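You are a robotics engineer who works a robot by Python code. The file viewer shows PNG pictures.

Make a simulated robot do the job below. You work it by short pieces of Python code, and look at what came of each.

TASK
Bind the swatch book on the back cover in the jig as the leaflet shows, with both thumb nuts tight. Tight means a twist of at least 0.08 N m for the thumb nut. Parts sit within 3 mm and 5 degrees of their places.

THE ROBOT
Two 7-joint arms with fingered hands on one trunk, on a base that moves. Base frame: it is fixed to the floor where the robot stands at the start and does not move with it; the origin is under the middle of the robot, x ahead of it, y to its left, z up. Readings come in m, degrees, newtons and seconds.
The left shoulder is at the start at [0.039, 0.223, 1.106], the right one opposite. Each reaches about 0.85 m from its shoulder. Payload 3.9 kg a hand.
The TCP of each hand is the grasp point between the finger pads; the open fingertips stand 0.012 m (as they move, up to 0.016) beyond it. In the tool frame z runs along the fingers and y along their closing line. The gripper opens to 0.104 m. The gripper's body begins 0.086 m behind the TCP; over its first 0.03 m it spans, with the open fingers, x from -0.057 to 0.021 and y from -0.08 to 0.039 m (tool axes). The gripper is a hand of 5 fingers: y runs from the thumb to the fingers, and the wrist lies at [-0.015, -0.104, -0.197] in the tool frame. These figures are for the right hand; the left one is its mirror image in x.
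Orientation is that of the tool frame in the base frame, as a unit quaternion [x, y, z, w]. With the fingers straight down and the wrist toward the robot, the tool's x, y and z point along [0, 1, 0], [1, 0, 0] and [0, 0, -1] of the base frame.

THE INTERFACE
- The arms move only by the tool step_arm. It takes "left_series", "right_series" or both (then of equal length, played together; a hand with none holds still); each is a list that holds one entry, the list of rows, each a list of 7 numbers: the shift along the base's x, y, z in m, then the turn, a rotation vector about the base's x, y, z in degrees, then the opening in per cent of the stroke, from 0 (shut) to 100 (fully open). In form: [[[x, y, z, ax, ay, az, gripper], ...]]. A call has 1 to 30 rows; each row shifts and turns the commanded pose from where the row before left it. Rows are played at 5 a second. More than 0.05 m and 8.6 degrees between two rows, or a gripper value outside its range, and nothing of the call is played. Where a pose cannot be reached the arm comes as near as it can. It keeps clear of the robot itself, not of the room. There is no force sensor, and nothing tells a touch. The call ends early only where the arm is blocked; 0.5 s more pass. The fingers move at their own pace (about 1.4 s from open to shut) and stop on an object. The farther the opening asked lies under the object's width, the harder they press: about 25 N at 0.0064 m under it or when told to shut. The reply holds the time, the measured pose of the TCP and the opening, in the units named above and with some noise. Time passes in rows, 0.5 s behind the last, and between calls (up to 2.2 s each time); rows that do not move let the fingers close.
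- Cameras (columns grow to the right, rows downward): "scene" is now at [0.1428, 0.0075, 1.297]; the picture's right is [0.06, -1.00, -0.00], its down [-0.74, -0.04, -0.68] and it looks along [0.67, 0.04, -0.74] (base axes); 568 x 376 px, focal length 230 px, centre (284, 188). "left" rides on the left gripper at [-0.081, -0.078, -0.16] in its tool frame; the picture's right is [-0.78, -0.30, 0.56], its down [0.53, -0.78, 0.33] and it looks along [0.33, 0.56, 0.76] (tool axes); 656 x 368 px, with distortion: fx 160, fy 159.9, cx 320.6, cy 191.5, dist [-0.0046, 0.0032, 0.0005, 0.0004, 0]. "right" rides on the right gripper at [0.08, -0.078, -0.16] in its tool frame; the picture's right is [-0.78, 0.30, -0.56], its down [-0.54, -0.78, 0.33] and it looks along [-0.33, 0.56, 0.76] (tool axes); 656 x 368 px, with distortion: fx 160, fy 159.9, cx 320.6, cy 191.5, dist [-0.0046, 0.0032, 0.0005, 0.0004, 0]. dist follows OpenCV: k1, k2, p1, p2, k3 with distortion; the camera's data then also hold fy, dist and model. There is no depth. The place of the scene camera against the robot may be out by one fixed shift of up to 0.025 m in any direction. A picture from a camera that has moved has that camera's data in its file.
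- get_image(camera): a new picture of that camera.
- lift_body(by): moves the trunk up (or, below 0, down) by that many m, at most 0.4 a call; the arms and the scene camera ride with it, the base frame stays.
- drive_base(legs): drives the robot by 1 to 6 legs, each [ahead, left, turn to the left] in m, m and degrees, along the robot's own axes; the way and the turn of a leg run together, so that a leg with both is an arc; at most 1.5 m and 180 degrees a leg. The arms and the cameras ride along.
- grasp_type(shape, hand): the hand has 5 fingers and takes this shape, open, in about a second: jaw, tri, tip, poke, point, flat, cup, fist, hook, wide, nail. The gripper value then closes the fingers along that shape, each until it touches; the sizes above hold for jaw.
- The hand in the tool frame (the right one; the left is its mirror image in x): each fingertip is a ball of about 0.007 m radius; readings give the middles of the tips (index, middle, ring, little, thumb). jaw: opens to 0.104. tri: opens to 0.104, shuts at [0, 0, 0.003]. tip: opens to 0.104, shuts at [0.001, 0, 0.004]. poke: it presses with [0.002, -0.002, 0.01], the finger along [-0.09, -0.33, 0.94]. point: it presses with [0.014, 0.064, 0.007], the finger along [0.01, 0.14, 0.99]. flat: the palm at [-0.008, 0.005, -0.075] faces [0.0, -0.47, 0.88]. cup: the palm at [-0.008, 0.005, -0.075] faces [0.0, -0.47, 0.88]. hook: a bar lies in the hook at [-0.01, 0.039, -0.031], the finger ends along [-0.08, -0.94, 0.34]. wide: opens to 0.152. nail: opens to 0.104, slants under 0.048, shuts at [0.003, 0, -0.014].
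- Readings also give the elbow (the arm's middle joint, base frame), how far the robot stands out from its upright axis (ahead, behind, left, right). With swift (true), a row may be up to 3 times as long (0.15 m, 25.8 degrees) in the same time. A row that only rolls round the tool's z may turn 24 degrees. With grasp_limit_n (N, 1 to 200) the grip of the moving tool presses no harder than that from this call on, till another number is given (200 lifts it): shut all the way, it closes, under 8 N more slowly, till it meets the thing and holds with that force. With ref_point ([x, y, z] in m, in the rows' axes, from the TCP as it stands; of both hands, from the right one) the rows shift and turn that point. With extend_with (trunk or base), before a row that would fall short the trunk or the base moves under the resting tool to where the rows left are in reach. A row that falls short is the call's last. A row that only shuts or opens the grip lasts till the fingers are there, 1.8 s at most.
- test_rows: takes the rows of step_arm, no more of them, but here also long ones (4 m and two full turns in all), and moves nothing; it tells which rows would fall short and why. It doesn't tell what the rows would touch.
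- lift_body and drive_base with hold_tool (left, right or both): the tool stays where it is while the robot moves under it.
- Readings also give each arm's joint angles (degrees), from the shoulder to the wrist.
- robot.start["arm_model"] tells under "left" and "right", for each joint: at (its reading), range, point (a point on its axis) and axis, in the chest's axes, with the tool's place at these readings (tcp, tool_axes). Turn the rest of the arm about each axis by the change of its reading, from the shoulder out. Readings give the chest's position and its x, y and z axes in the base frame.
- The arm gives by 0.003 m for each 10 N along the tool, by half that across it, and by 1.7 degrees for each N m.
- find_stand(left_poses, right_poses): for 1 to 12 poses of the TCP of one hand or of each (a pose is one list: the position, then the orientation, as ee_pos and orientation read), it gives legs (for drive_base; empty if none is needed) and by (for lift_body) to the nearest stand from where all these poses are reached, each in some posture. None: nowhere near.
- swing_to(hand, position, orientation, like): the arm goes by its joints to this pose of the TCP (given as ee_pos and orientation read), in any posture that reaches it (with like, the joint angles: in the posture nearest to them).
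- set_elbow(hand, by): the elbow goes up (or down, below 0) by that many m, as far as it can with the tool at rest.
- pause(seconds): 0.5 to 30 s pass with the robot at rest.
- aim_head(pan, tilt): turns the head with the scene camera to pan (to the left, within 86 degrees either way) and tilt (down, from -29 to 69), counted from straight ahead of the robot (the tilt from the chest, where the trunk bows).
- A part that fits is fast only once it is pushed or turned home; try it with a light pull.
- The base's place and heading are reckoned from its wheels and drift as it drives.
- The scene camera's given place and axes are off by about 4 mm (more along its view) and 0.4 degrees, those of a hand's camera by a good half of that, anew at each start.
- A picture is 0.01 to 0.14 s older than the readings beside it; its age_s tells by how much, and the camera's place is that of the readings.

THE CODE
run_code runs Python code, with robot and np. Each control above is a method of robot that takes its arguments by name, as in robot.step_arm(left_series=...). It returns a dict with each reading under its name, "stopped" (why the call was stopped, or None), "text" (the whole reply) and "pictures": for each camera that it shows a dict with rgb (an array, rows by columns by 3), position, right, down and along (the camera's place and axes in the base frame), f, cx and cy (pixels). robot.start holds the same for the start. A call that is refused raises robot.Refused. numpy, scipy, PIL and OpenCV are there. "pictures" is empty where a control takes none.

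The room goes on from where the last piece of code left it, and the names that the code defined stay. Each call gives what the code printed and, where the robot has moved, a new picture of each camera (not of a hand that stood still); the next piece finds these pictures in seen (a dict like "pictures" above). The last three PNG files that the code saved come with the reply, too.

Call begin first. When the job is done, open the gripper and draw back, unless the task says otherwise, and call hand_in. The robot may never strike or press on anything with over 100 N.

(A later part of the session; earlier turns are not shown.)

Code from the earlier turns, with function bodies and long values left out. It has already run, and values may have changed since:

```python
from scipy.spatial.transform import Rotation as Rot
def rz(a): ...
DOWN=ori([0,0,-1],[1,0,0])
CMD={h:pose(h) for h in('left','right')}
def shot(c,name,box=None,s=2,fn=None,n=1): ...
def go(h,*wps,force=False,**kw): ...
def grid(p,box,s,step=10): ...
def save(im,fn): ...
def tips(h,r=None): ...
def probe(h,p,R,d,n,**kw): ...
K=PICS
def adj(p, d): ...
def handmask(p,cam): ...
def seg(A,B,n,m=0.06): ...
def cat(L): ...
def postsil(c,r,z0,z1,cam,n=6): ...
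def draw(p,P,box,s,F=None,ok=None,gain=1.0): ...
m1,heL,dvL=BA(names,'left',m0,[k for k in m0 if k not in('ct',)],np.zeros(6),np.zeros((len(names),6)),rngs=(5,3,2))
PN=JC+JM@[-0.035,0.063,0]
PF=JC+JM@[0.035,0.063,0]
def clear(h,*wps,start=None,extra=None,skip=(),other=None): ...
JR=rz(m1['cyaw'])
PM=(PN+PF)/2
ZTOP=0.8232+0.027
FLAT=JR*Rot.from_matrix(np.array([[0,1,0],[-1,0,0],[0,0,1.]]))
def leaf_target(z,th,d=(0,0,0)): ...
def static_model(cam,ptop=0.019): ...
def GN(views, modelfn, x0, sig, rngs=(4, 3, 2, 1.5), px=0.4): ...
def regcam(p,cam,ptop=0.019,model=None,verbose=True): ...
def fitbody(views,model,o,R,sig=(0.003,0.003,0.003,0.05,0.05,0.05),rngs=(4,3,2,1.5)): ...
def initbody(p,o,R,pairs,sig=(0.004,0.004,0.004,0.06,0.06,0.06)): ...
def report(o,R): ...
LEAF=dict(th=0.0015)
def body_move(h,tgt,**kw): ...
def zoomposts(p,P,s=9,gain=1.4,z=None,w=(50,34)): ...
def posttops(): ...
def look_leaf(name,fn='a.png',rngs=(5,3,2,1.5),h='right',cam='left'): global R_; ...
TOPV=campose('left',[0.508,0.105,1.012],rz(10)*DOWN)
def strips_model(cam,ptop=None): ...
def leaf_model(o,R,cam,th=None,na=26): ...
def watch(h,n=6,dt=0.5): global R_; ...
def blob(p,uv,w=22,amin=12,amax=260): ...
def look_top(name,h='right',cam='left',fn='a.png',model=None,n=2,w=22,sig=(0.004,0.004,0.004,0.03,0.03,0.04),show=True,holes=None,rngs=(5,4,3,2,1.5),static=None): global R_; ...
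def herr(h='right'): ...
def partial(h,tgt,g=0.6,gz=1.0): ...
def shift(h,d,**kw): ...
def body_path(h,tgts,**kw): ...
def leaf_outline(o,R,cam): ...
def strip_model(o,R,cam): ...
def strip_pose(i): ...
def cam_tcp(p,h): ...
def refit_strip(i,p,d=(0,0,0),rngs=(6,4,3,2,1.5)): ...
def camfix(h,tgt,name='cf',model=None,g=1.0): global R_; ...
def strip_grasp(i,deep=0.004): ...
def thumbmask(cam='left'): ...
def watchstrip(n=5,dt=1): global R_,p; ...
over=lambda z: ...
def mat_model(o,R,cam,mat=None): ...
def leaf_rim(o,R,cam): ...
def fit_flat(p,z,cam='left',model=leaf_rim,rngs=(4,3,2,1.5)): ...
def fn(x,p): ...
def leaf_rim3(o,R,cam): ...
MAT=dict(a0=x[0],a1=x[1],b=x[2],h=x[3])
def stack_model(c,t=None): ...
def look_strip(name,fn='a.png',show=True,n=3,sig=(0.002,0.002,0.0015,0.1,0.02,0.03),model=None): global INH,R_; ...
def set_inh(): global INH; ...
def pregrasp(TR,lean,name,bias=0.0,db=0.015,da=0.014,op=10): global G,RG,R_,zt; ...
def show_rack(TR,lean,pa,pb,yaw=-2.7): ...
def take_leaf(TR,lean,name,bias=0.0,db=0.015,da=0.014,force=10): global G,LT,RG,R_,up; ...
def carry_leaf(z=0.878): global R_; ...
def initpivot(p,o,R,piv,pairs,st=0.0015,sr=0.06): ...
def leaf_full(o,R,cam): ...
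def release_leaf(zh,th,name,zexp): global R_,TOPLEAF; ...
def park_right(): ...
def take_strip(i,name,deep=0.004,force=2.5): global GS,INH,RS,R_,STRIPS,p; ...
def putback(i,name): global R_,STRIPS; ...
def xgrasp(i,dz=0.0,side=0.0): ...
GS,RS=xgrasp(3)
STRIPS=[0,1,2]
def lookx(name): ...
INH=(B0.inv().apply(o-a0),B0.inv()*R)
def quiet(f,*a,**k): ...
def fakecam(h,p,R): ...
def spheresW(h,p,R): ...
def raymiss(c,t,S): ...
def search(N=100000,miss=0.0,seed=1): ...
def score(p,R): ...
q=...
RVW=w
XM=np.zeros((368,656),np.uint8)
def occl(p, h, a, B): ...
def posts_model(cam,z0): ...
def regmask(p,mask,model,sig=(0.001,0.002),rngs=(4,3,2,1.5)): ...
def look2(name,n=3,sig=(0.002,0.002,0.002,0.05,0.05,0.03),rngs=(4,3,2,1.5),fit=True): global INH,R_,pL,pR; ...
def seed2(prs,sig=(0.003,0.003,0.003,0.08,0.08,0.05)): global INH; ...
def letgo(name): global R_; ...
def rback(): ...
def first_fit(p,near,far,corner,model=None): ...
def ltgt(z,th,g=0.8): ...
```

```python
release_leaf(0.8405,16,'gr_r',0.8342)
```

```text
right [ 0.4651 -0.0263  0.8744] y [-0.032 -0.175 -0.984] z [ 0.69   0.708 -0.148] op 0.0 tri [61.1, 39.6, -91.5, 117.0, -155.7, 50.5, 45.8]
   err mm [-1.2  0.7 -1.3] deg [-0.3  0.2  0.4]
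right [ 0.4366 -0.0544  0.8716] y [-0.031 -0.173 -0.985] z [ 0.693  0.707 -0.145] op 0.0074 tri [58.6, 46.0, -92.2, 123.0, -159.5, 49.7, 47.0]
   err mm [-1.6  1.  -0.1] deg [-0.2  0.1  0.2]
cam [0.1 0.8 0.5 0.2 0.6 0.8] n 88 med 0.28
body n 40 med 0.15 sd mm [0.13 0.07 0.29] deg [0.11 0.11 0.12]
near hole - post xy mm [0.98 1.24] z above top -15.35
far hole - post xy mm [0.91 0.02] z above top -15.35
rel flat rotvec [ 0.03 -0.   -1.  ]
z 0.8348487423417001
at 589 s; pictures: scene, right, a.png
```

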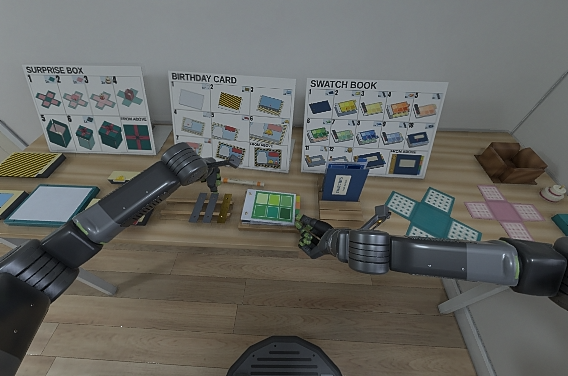

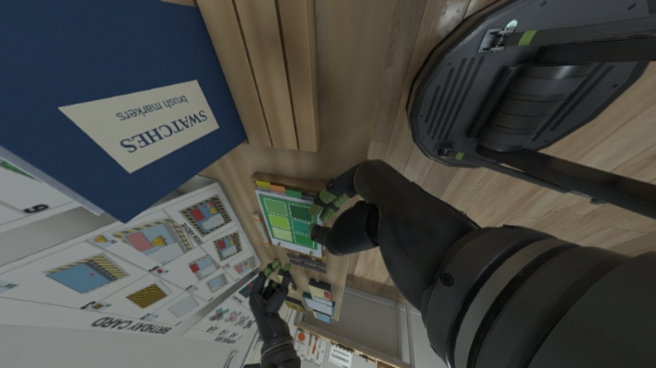

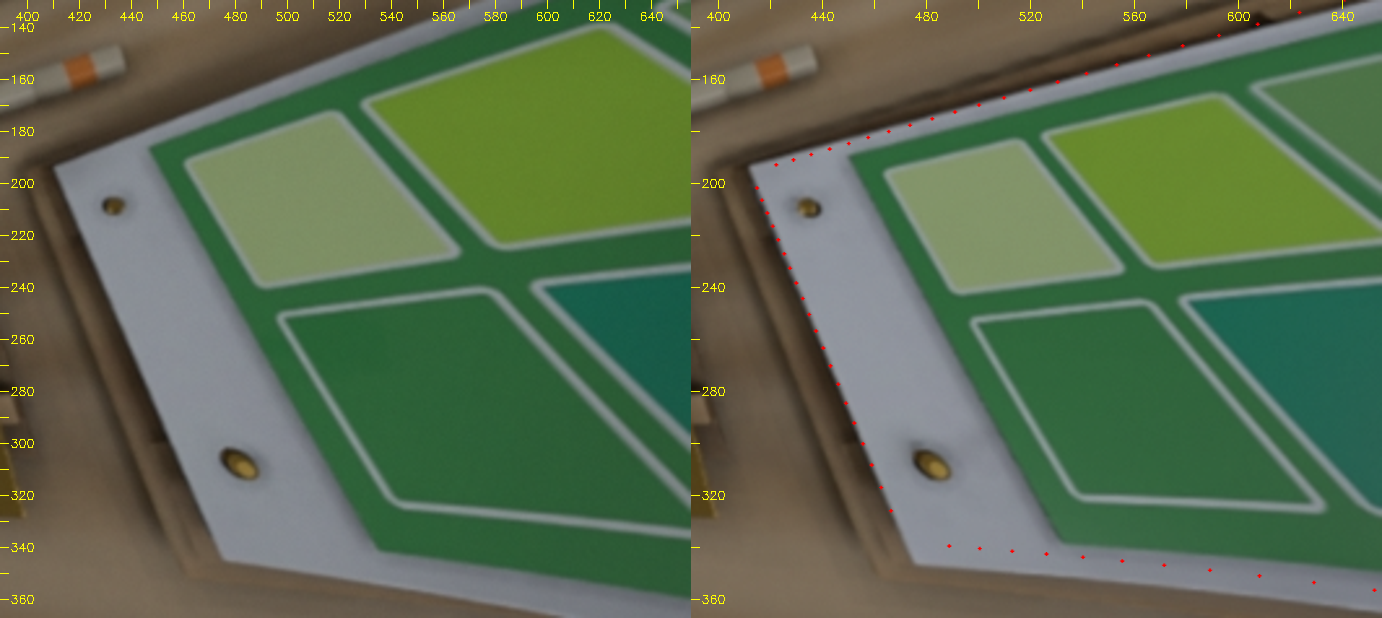

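```python
p=regcam(K['gr_ry'],'left',model=strips_model)
o,R=leaf_target(0.842,-3)
o,R=initbody(p,o,R,[((-0.012,-0.055,0),(475.5,346.3)),((-0.012,0.055,0),(411.5,193.5))],sig=(0.001,0.001,0.006,0.06,0.06,0.02))
o,R=fitbody([(p,'left')],leaf_rim,o,R,sig=(0.001,0.001,0.003,0.06,0.06,0.02)); report(o,R); print(o,o+R.apply([0.138,0,0]))
save(draw(p,np.vstack([leaf_rim(o,R,None)[0],posttops()]),(390,130,656,368),4,gain=1.2),'a.png')
ps=shot('scene','gr_s',n=3); save(grid(ps,(225,170,325,250),10),'b.png')
pr=shot('right','gr_rr',n=3); save(grid(pr,(230,160,350,290),8),'c.png')
```

```text
cam [0.1 0.8 0.5 0.2 0.6 0.8] n 88 med 0.28
init res [ 0.2 -0.1 -0.   0. ]
body n 51 med 0.06 sd mm [0.49 0.07 0.33] deg [0.31 1.43 0.09]
near hole - post xy mm [0.19 1.49] z above top -4.43
far hole - post xy mm [0.09 0.29] z above top -6.73
rel flat rotvec [ 4.9   1.84 -1.06]
[0.5104 0.0917 0.8446] [ 0.5011 -0.0455  0.8329]
at 589 s; pictures: a.png, b.png, c.png
```

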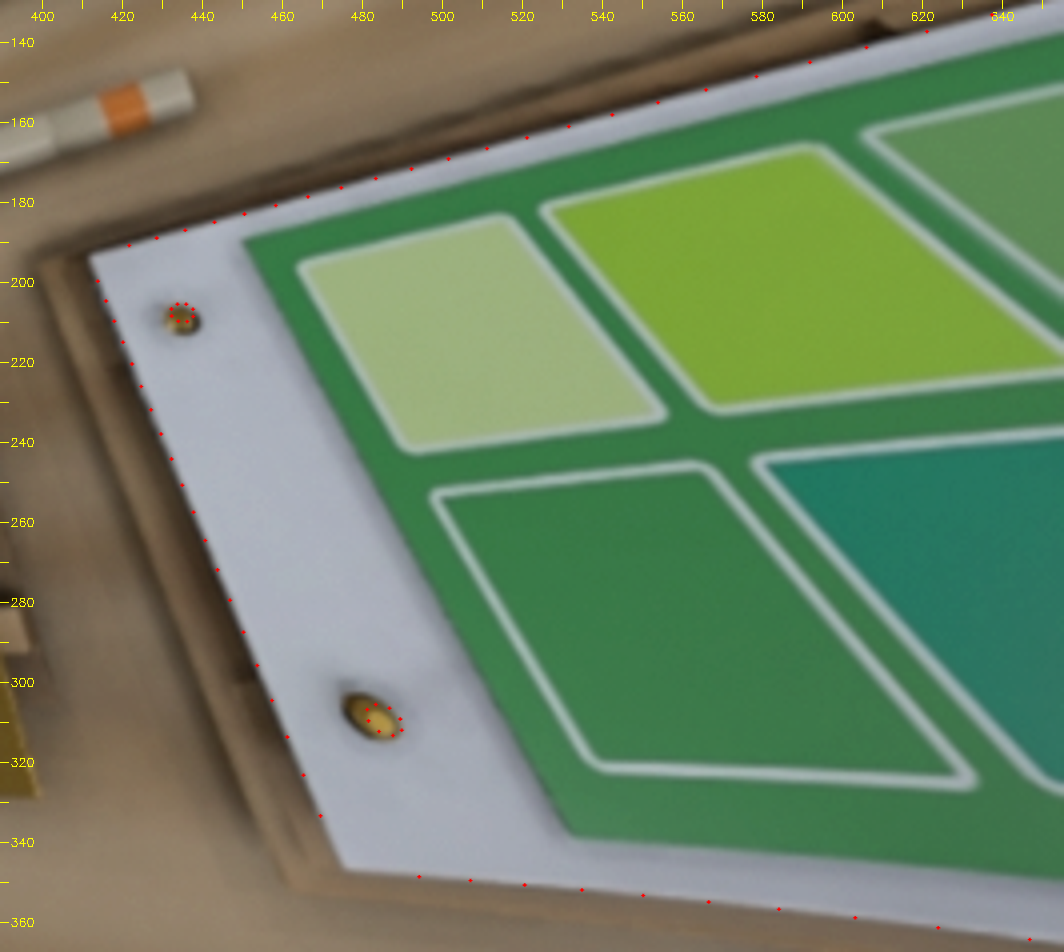

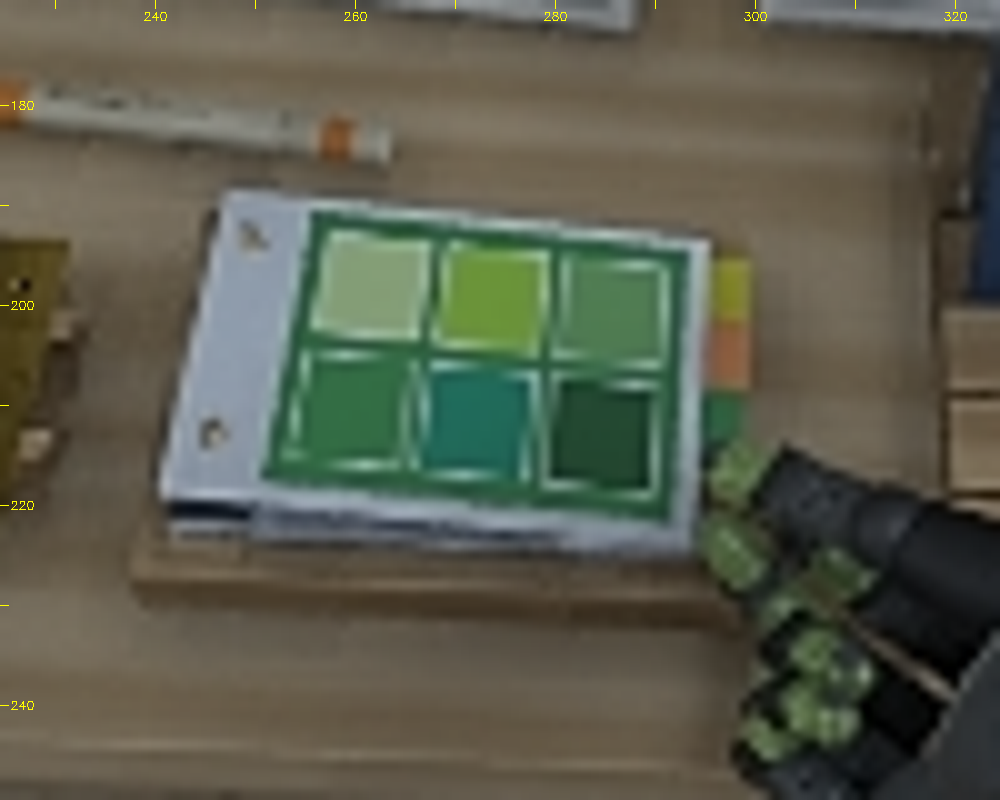

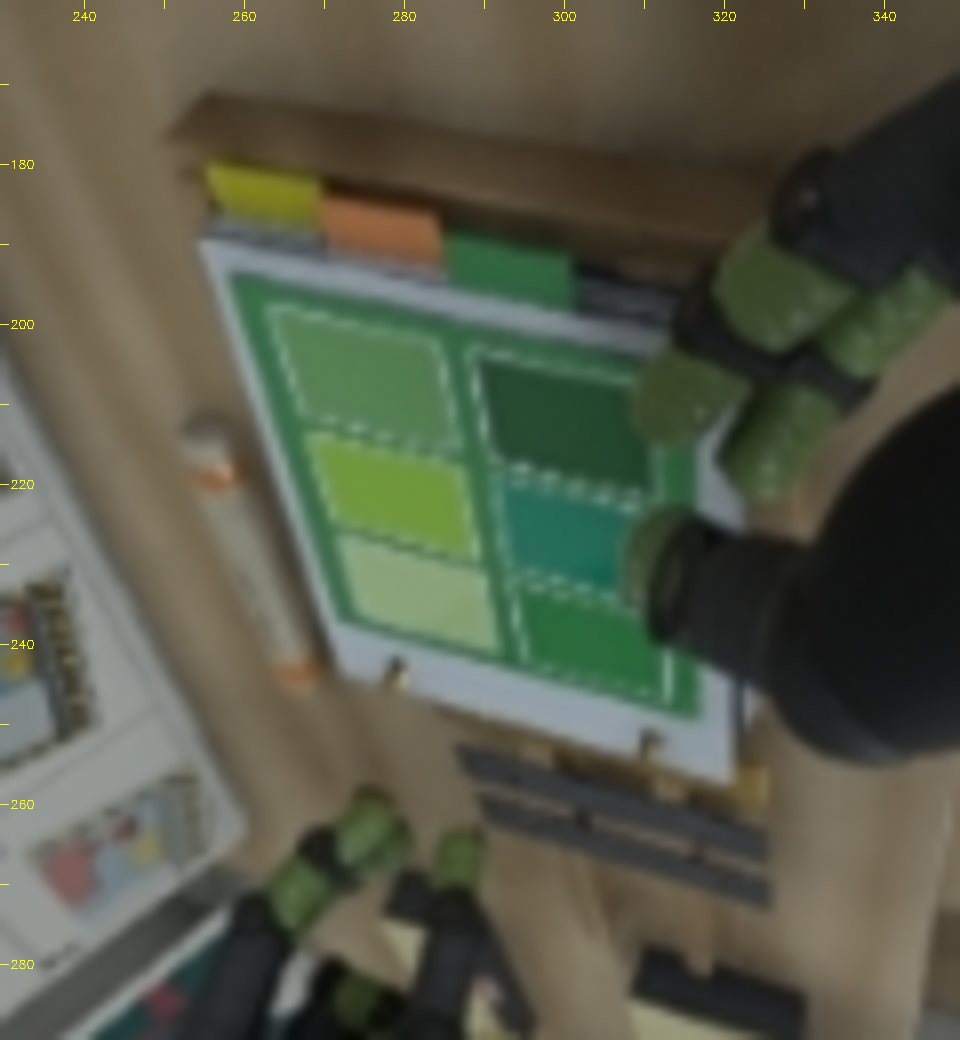

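```python
park_right()
b=clear('right',*RVW,other=CMD['left']); assert min(v[0] for v in b.values())>0.015
go('right',*RVW,step=0.03,ang=7,quiet=True)
RP=JR*DOWN
go('left',(TOPV[0]+[0,0,0.02],TOPV[1],10),((PM[0],PM[1],0.876),RP),step=0.02,quiet=True,grasp_limit_n=5)
go('left',((PM[0],PM[1],0.862),RP),step=0.005); R_=robot.pause(seconds=0.5)
shot('right','gp0',n=2); save(draw(K['gp0'],posttops(),(0,100,300,262),4.5,gain=1.5),'b.png'); print(tips('left'))
```

```text
right [ 0.4984 -0.2203  1.0679] y [ 1.    -0.001 -0.002] z [-0.001  0.637 -0.771] op 0.009 tri [99.8, 70.3, -96.6, 111.0, -87.5, 38.2, -125.5]
   err mm [-1.6 -0.3 -2.1] deg [-0.5  0.1 -0. ]
clear {'rack': (0.036, 2, 6), 'table': (0.03, 2, 1), 'jig': (0.035, 2, 1)}
left [0.5098 0.0926 0.8603] y [ 0.999 -0.043 -0.002] z [-0.002 -0.001 -1.   ] op 0.013 tri [50.4, 31.0, -61.2, 104.8, 25.8, -82.1, 57.7]
   err mm [-0.5  1.8 -1.7] deg [-0.1  0.1  0.3]
[[0.5217 0.0837 0.8566]
 [0.5214 0.1013 0.8576]
 [0.504  0.1186 0.9152]
 [0.5031 0.1296 0.9218]
 [0.4969 0.0935 0.8566]]
at 604 s; pictures: scene, right, left, b.png
```

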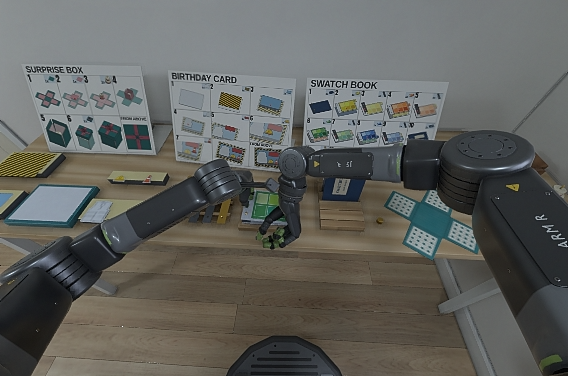

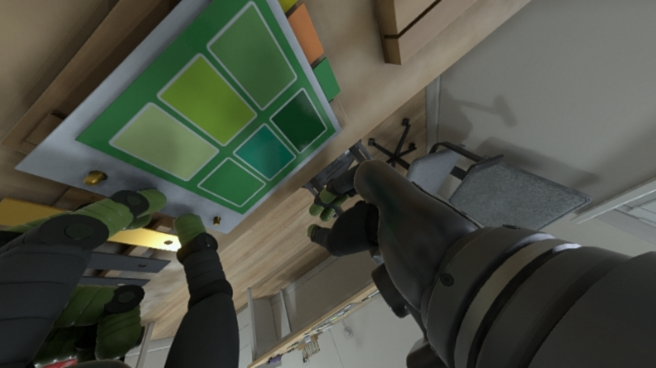

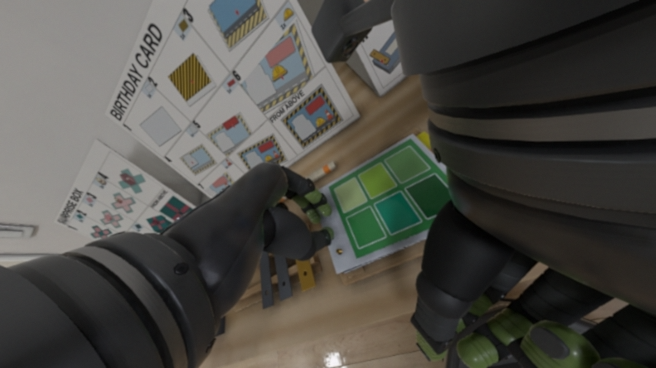

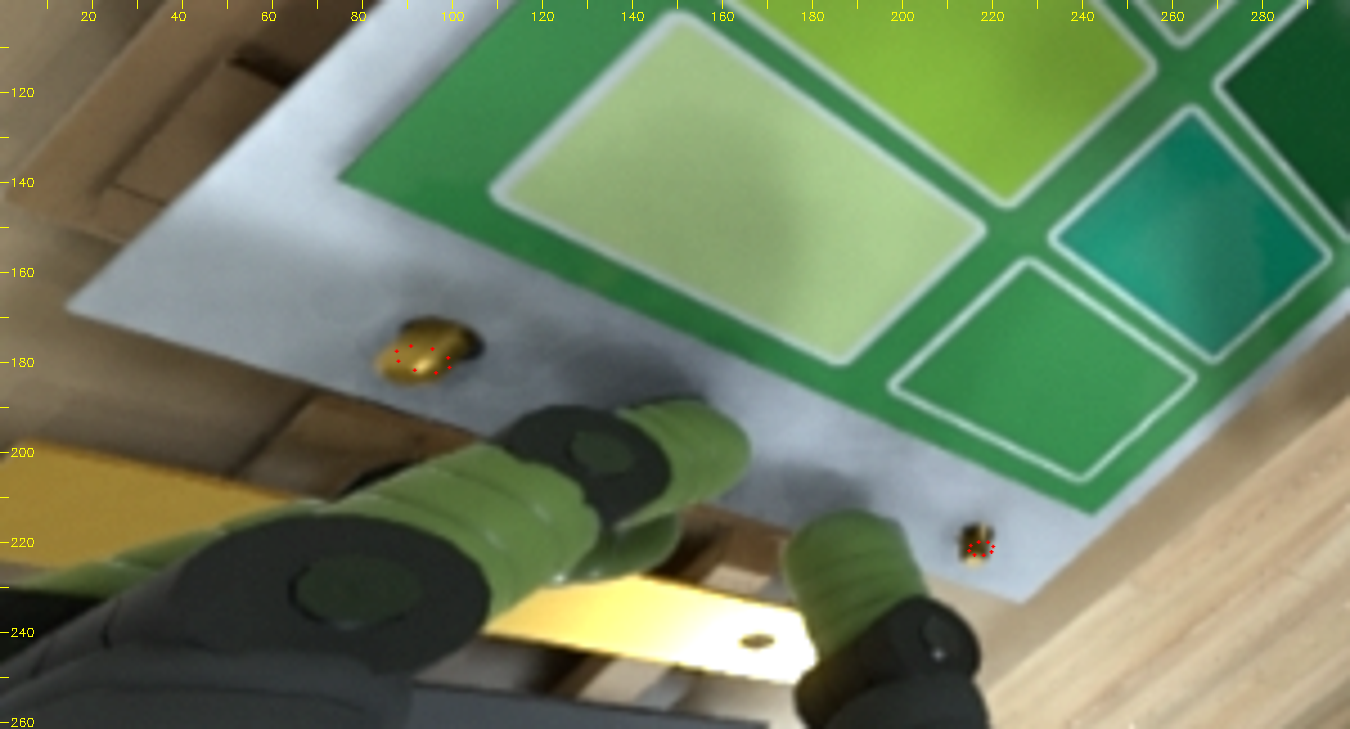

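```python
print(quiet(clear,'left',(CMD['left'][0],CMD['left'][1]),other=CMD['right'])['hand'])
RP=rz(-50)*DOWN; PP=np.array([PM[0],PM[1]-0.004,0.863])
print(quiet(clear,'left',(PP,RP),start=(PP,RP),other=CMD['right'])['hand'])
go('left',(PP,RP),ang=6); 
probe('left',PP-[0,0,0.007],RP,(0,0,-0.003),4)
shot('right','gp1',n=2); save(draw(K['gp1'],posttops(),(0,100,300,262),4.5,gain=1.5),'b.png')
```

```text
(-0.016, 0, 8)
(0.048, 0, 2)
left [0.5098 0.0888 0.8602] y [ 0.641 -0.768  0.002] z [-0.001 -0.004 -1.   ] op 0.013 tri [55.6, 37.9, -63.1, 96.0, 62.8, -58.1, 0.0]
   err mm [-0.5  2.  -2.8] deg [-0.2  0.1 -0.2]
[0.5103 0.0868 0.856 ] err [-0.2  1.8 -3.5] [-0.4  0.1 -0.2] tips z [0.8492 0.8501 0.849 ] 0.013
[0.5103 0.0868 0.853 ] err [-0.6  1.8 -3.8] [-0.4  0.1 -0.1] tips z [0.8459 0.8468 0.8457] 0.013
[0.5103 0.0868 0.85  ] err [-1.3  1.2 -3.5] [-0.4  0.1 -0.1] tips z [0.8432 0.8441 0.843 ] 0.013
[0.5103 0.0868 0.847 ] err [-0.4  0.6 -1.8] [-0.3 -0.  -0.1] tips z [0.8421 0.8428 0.8417] 0.0123
at 609 s; pictures: scene, left, b.png
```

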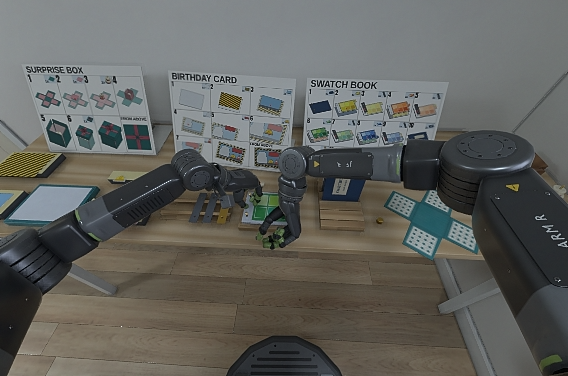

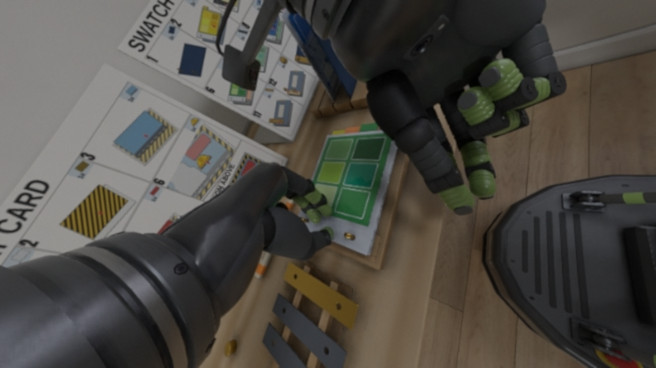

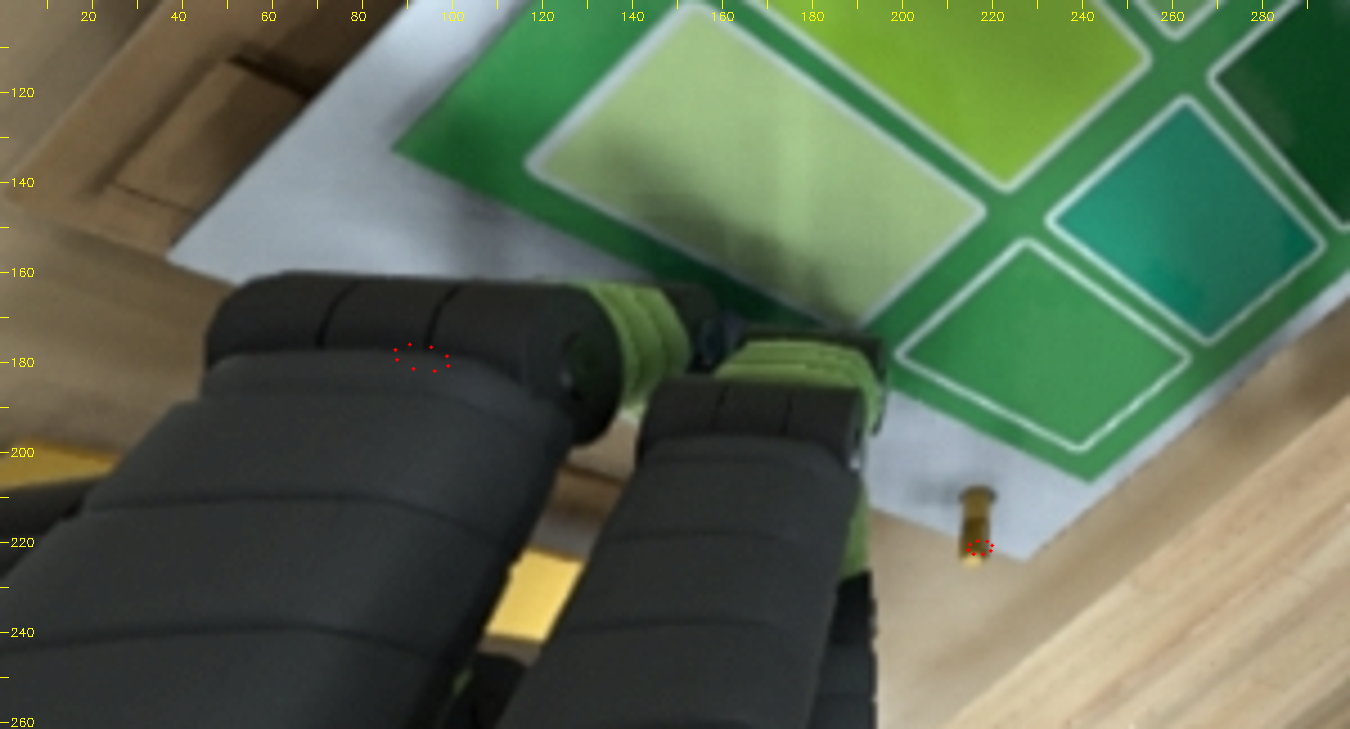

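```python
w=[(PP+[0,0,0.015],RP),((0.55,0.17,0.885),rz(-20)*DOWN,15),TOPV]
print(quiet(clear,'left',*w,other=CMD['right'])['hand'])
go('left',*w,step=0.02,quiet=True); R_=robot.pause(seconds=0.6)
p=regcam(shot('left','gr_top',n=3),'left',model=strips_model); TOPLEAF=fit_flat(p,0.8345)
o,R=fitbody([(p,'left')],leaf_rim,*TOPLEAF,sig=(0.001,0.001,0.003,0.06,0.06,0.02)); report(o,R)
save(draw(p,np.vstack([leaf_rim(*TOPLEAF,None)[0],mat_model(*TOPLEAF,None)[0],posttops()]),(390,130,656,368),4,gain=1.2),'a.png')
shot('right','gr_topR',n=3); pr=K['gr_topR']; pR=regmask(pr,handmask(pr,'right'),lambda c:cat([stack_model(c),posts_model(c,TOPLEAF[0][2]+0.003)]))
save(draw(pR,np.vstack([pR['static'],leaf_rim(*TOPLEAF,None)[0],posttops()]),(0,0,360,262),3.6,gain=1.4),'b.png')
```

```text
(0.043, 0, 2)
cam [-0.9 -1.  -0.1  1.1 -0.2  0.4] n 88 med 0.21
body n 51 med 0.06 sd mm [0.08 0.07 0.19] deg [0.11 0.11 0.08]
near hole - post xy mm [-0.81  1.6 ] z above top -16.9
far hole - post xy mm [-0.87  0.66] z above top -16.9
rel flat rotvec [ 0.01  0.   -0.77]
z 0.8333001205239294
body n 51 med 0.07 sd mm [0.7  0.08 0.32] deg [0.38 2.33 0.1 ]
near hole - post xy mm [-0.61  1.6 ] z above top -16.39
far hole - post xy mm [-0.66  0.65] z above top -17.22
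rel flat rotvec [ 0.12  0.68 -0.77]
cam [-0.1 -0.7  1.2 -0.2 -0.2  0.9] n 130 med 0.14
at 612 s; pictures: scene, left, a.png, b.png
```

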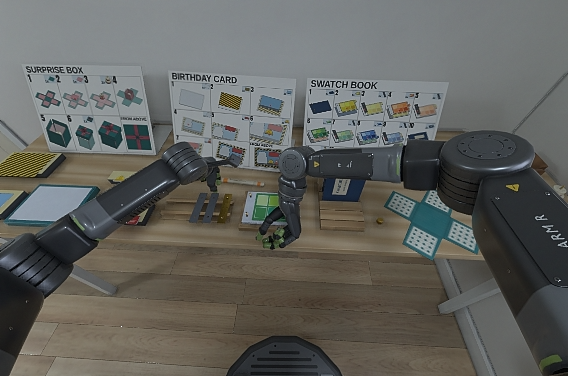

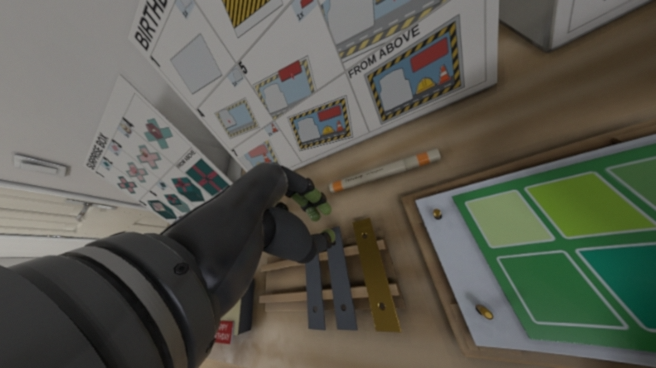

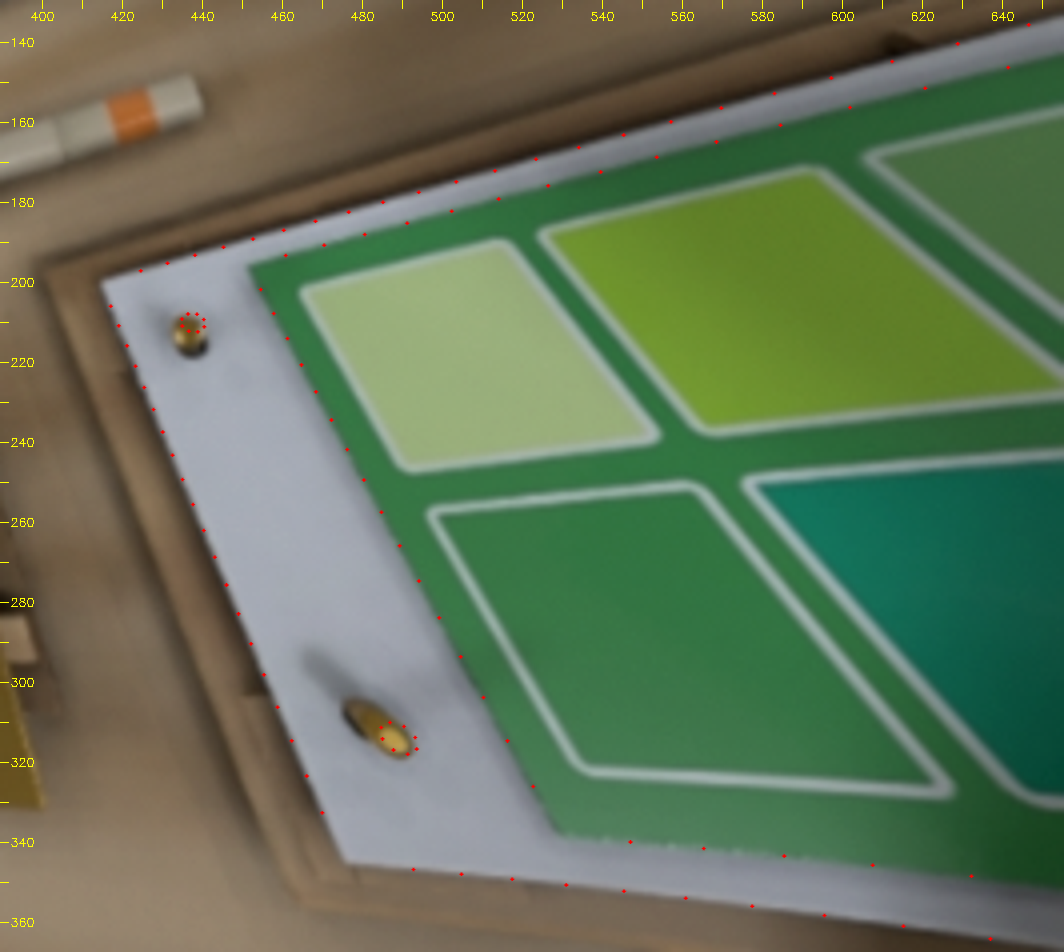

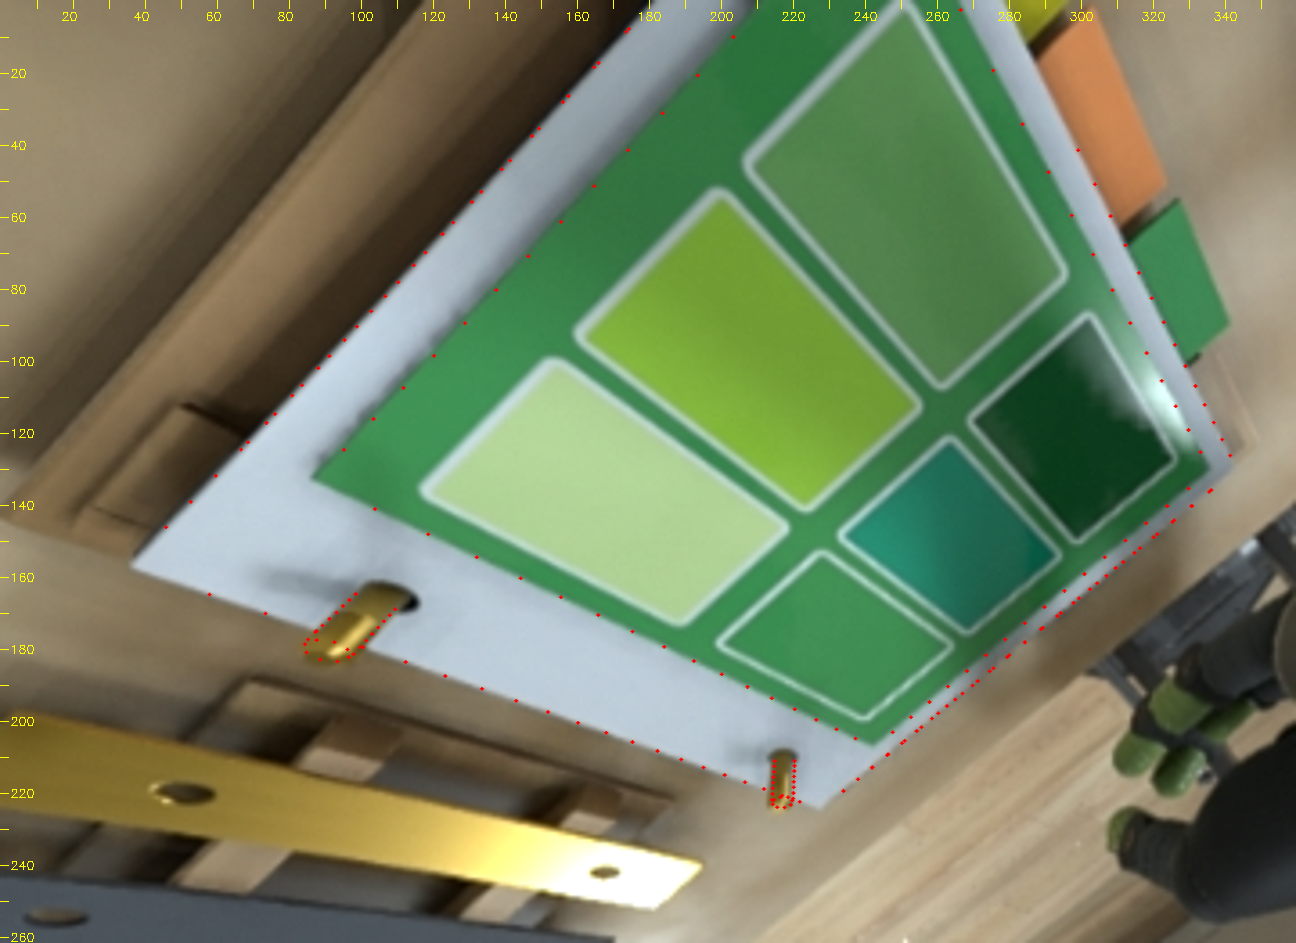

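```python
print(MAT, LEAF)
def rim4(o,R,cam=None):
    M=R.as_matrix(); P=lambda a,b:o+M@[a,b,0]
    return cat([seg(P(0.138,-0.055),P(0.138,0.02),14),seg(P(0.0,-0.055),P(0.138,-0.055),20),seg(P(0.0,0.055),P(0.138,0.055),20),seg(P(-0.012,-0.055),P(-0.012,0.055),20)])
def postcap(c,cam,z0,r=0.0022,n=8):
    return postsil(c,r,z0,ZTOP-0.002,cam,n)
def joint(pl,pr,mat=True,upd=True):
    global PN,PF,PM,TOPLEAF
    o0,R0=TOPLEAF
    def un(x): return PN+np.r_[x[12:14],np.zeros(len(PN)-2)],PF+np.r_[x[14:16],np.zeros(len(PN)-2)],o0+x[16:19],Rot.from_rotvec(x[19:22])*R0
    def fn(x,p):
        q=adj(p,x[:6] if p is pl else x[6:12]); a,b,o,R=un(x); c=p['position']
        L=[rim4(o,R)]+postcap(a,c,o0[2]+0.002)+postcap(b,c,o0[2]+0.002)
        if mat and p is pr: L.append(mat_model(o,R,c))
        if STRIPS: L.append(strips_model(c))
        return (q,*cat(L))
    x,C,e,obs=GN([(pl,'left'),(pr,'right')],fn,np.zeros(22),[0.001]*3+[0.002]*3+[0.002]*3+[0.003]*3+[0.001]*4+[0.001,0.001,0.001,0.003,0.003,0.01],(3,2,1.5))
    print('x',(x*1000).round(2),'\nsd',(np.sqrt(np.diag(C))*1000).round(2),'med',np.median(np.abs(e)).round(2))
    ims=[]
    for p,box,s in((pl,(410,180,520,350),5),(pr,(30,130,250,250),850/120)):
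        q,P,_=fn(x,p); ims.append(draw(q,P,box,s,gain=1.3))
    save(ims[0],'a.png'); save(ims[1],'b.png')
    a,b,o,R=un(x); print(a,b,np.linalg.norm(a-b),o)
    return x,un(x)
x,u=joint(K['gr_top'],K['gr_topR'])
```

```text
{'a0': np.float64(0.016284920490213028), 'a1': np.float64(0.1314284461284692), 'b': np.float64(0.048667835073246325), 'h': np.float64(0.0022767888366656934)} {'th': 0.0015}
x [-0.68 -1.12 -0.28  0.86 -1.45  0.47 -0.23 -0.88  1.27  1.18  0.6   0.58  0.06  0.51 -0.05  1.01 -0.04 -0.17 -0.18  0.99  0.32  1.97] 
sd [0.27 0.36 0.31 1.6  1.41 1.28 0.27 0.33 0.3  1.28 1.44 1.24 0.17 0.16 0.14 0.17 0.13 0.14 0.22 1.9  2.05 1.32] med 0.19
[0.4754 0.093  0.8232] [0.5452 0.0901 0.8232] 0.06986816121735859 [0.5094 0.0918 0.8331]
at 612 s; pictures: a.png, b.png
```

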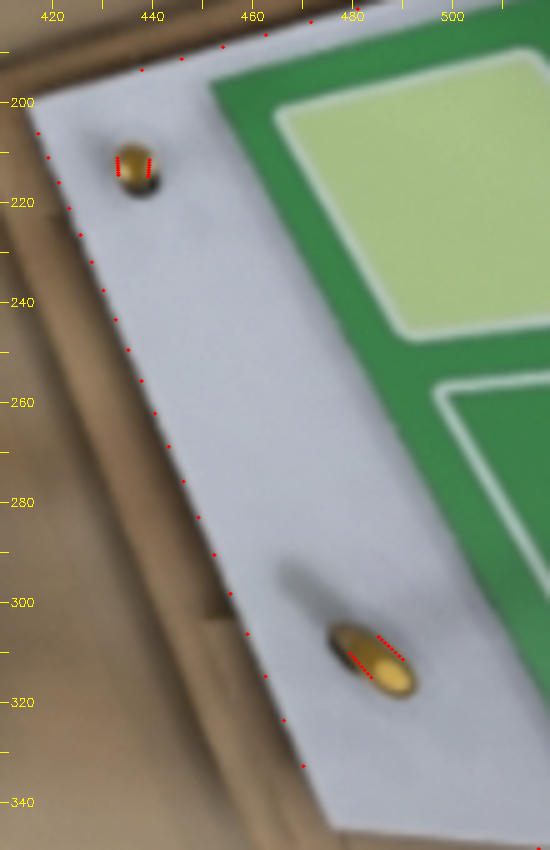

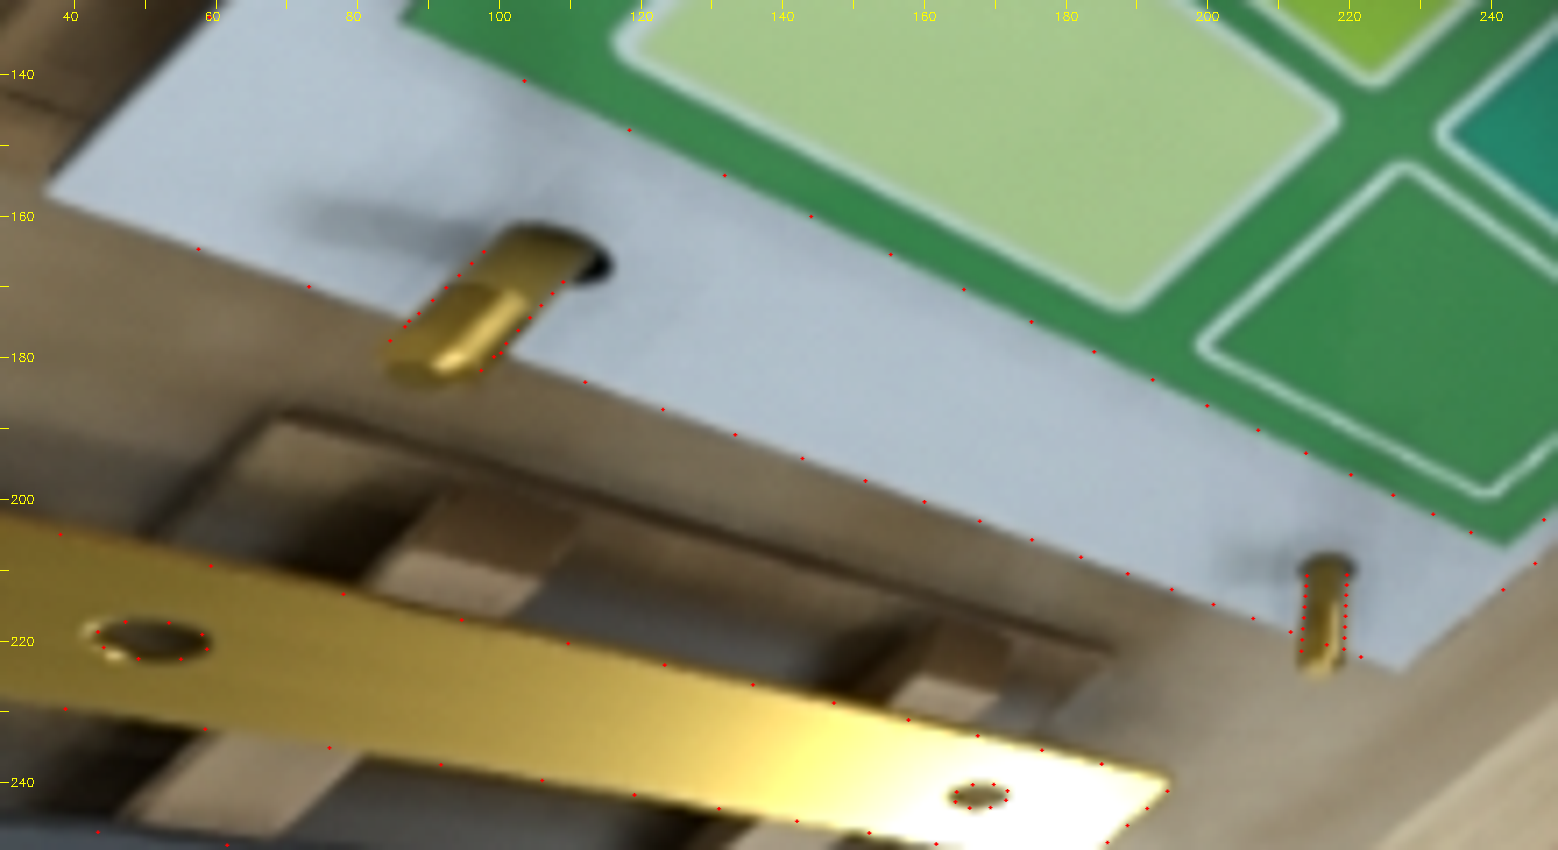

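```python
PN=np.array([0.4752,0.0931,0.8232]); PF=np.array([0.5451,0.0897,0.8232]); PM=(PN+PF)/2; TOPLEAF=(u[2],u[3])
print(leaf_target(0.85,0)[0])
def xapproach(i,dz=0.0,op=27,model=None):
    global GS,RS,q
    GS,RS=xgrasp(i,dz); print(GS)
    w=[(CMD['left'][0]+[0,0,0.025],CMD['left'][1],op),(GS+[0,0,0.05],RS)]
    assert quiet(clear,'left',*w,other=CMD['right'])['hand'][0]>0.02
    go('left',*w,(GS+[0,0,0.014],RS,None,0.012),step=0.03,quiet=True,grasp_limit_n=5)
    q=camfix('left',(GS+[0,0,0.014],RS),g=0.8,model=model)
    go('left',(GS+[0,0,0.014],RS),quiet=True)
    q=camfix('left',(GS+[0,0,0.014],RS),g=0.6,model=model)
    a,B=cam_tcp(q,'left'); T=a+B.apply(np.array(R_['left_fingertips'])); o,R=strip_pose(i)
    print('tips in strip frame',(R.inv().apply(T[[0,1,4]]-o)*1000).round(1))
    save(draw(q,np.vstack([q['static'],T]),(260,130,420,290),6,gain=1.6),'a.png')
def xtake(i,name,force=5,model=None):
    global STRIPS,INH,p,R_,q
    go('left',(GS,RS),step=0.003,quiet=True)
    q=camfix('left',(GS,RS),g=0.6,model=model)
    go('left',(GS,RS,24),(None,None,12),grasp_limit_n=force,quiet=True); watch('left',2)
    STRIPS=[k for k in STRIPS if k!=i]
    p0=regcam(shot('left',name+'a',n=3),'left',model=model or strips_model); print(cam_tcp(p0,'left')[0]-GS)
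    a,B=CMD['left']; go('left',(a+[0,0,0.008],B),step=0.002,quiet=True); watch('left',3)
    p=regcam(shot('left',name+'b',n=3),'left',model=model or strips_model); o,R=strip_pose(i)
    a0,B0=cam_tcp(p0,'left'); INH=(B0.inv().apply(o-a0),B0.inv()*R); a,B=cam_tcp(p,'left'); print(INH[0])
    save(np.hstack([draw(p0,strip_model(o,R,p0['position'])[0],(285,170,395,270),7,gain=1.7),draw(p,strip_model(a+B.apply(INH[0]),B*INH[1],p['position'])[0],(285,170,395,270),7,gain=1.7)]),'a.png')
xapproach(2,0.0005)
```

```text
[0.5101 0.0914 0.85  ]
[0.5175 0.2525 0.8216]
cam [-1.   0.5 -0.2  0.4 -0.4  1.3] n 50 med 0.22
cam tcp err [-0.9 -1.3  0. ] [ 0.2 -0.1 -0.1]
cam [-1.8  0.4  0.3  0.4 -0.9  1.5] n 52 med 0.24
cam tcp err [-0.  -0.2 -0.2] [ 0.1  0.  -0.2]
tips in strip frame [[ 20.4  -9.1  13.3]
 [ 21.6   8.   12.6]
 [-21.1  -0.3  13.9]]
at 618 s; pictures: scene, left, a.png
```

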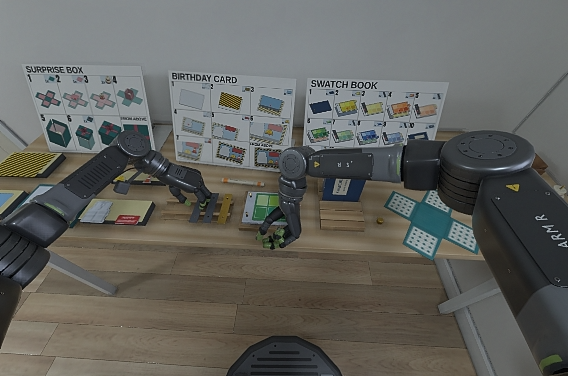

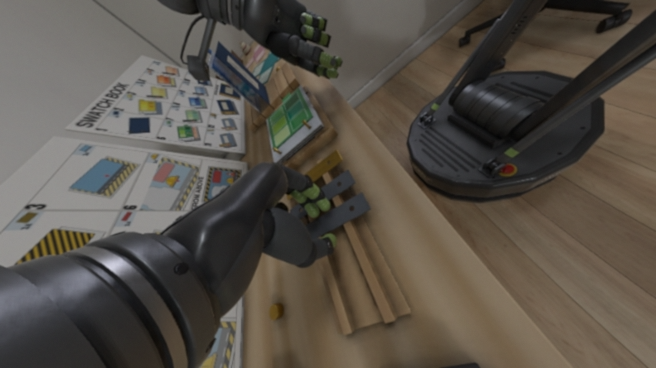

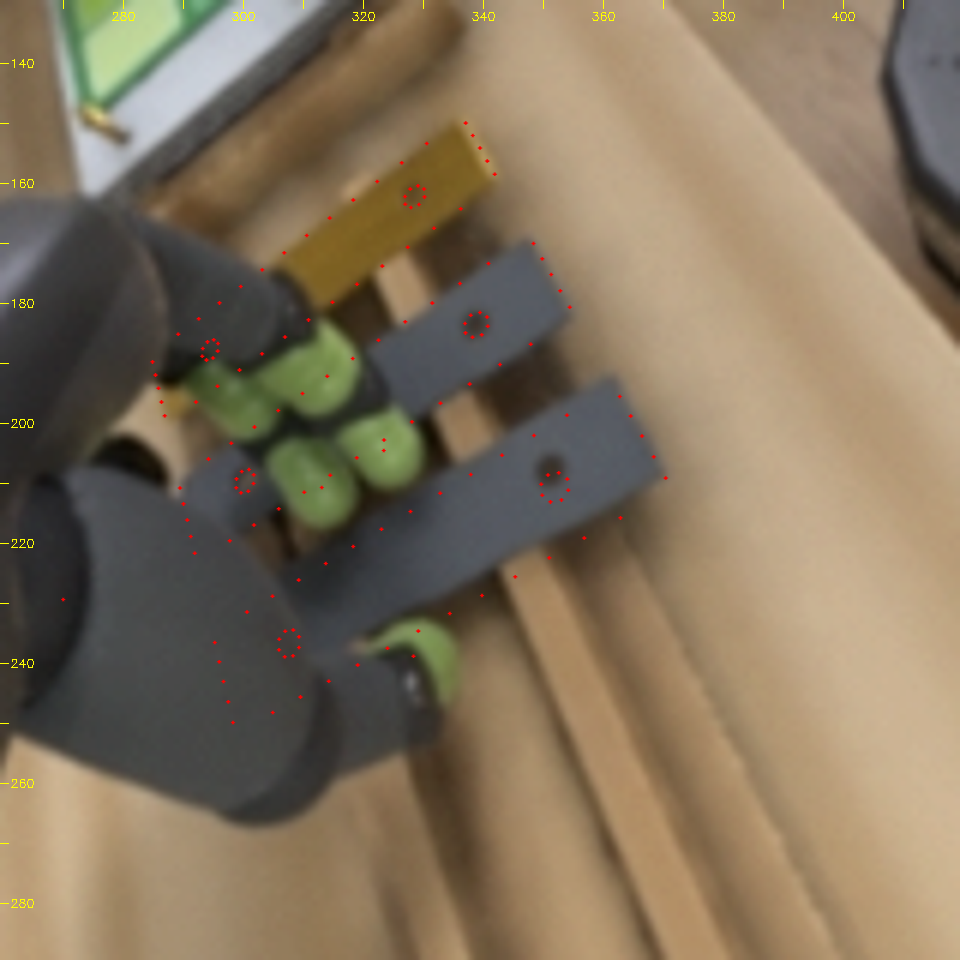

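```python
STRIPS=[0,1]
def both_model(c,t=None): return cat([stack_model(c)]+([strips_model(c)] if STRIPS else []))
shot('left','x2r',n=3); pl=K['x2r']; p=regmask(pl,XM|handmask(pl,'left'),both_model)
o,R=strip_pose(2); o,R=fitbody([(p,XM)],strip_model,o+[0,-0.003,0],R,sig=(0.005,0.005,0.0001,0.001,0.001,0.05),rngs=(3,2,1.5))
m1['s2x'],m1['s2y']=o[:2]; m1['s2a']=m1['cyaw']+(R*FLAT.inv()).as_rotvec(degrees=True)[2]; print(o,m1['s2a'])
STRIPS=[0,1,2]
save(draw(p,strips_model(p['position'])[0],(260,130,420,290),6,gain=1.6),'c.png')
x,u=joint(K['gr_top'],K['gr_topR'])
```

```text
cam [-1.8  0.2  0.2 -0.3 -0.7  0.1] n 141 med 0.32
body n 37 med 0.07 sd mm [0.14 0.24 0.1 ] deg [0.06 0.06 0.43]
[0.5167 0.2483 0.8184] -3.986073722636511
x [-0.46 -1.33 -0.36 -0.33 -2.9  -0.07 -0.38 -1.47  1.05 -0.2   2.02 -1.77  0.24 -0.26  0.17  0.36  0.1  -0.1  -0.07  1.15  0.76  1.74] 
sd [0.25 0.34 0.29 1.58 1.3  1.16 0.27 0.28 0.29 1.17 1.35 1.11 0.17 0.16 0.14 0.17 0.13 0.14 0.21 1.85 2.04 1.29] med 0.18
[0.4754 0.0928 0.8232] [0.5453 0.0901 0.8232] 0.06988866477386155 [0.5095 0.0917 0.8331]
at 618 s; pictures: c.png, a.png, b.png
```

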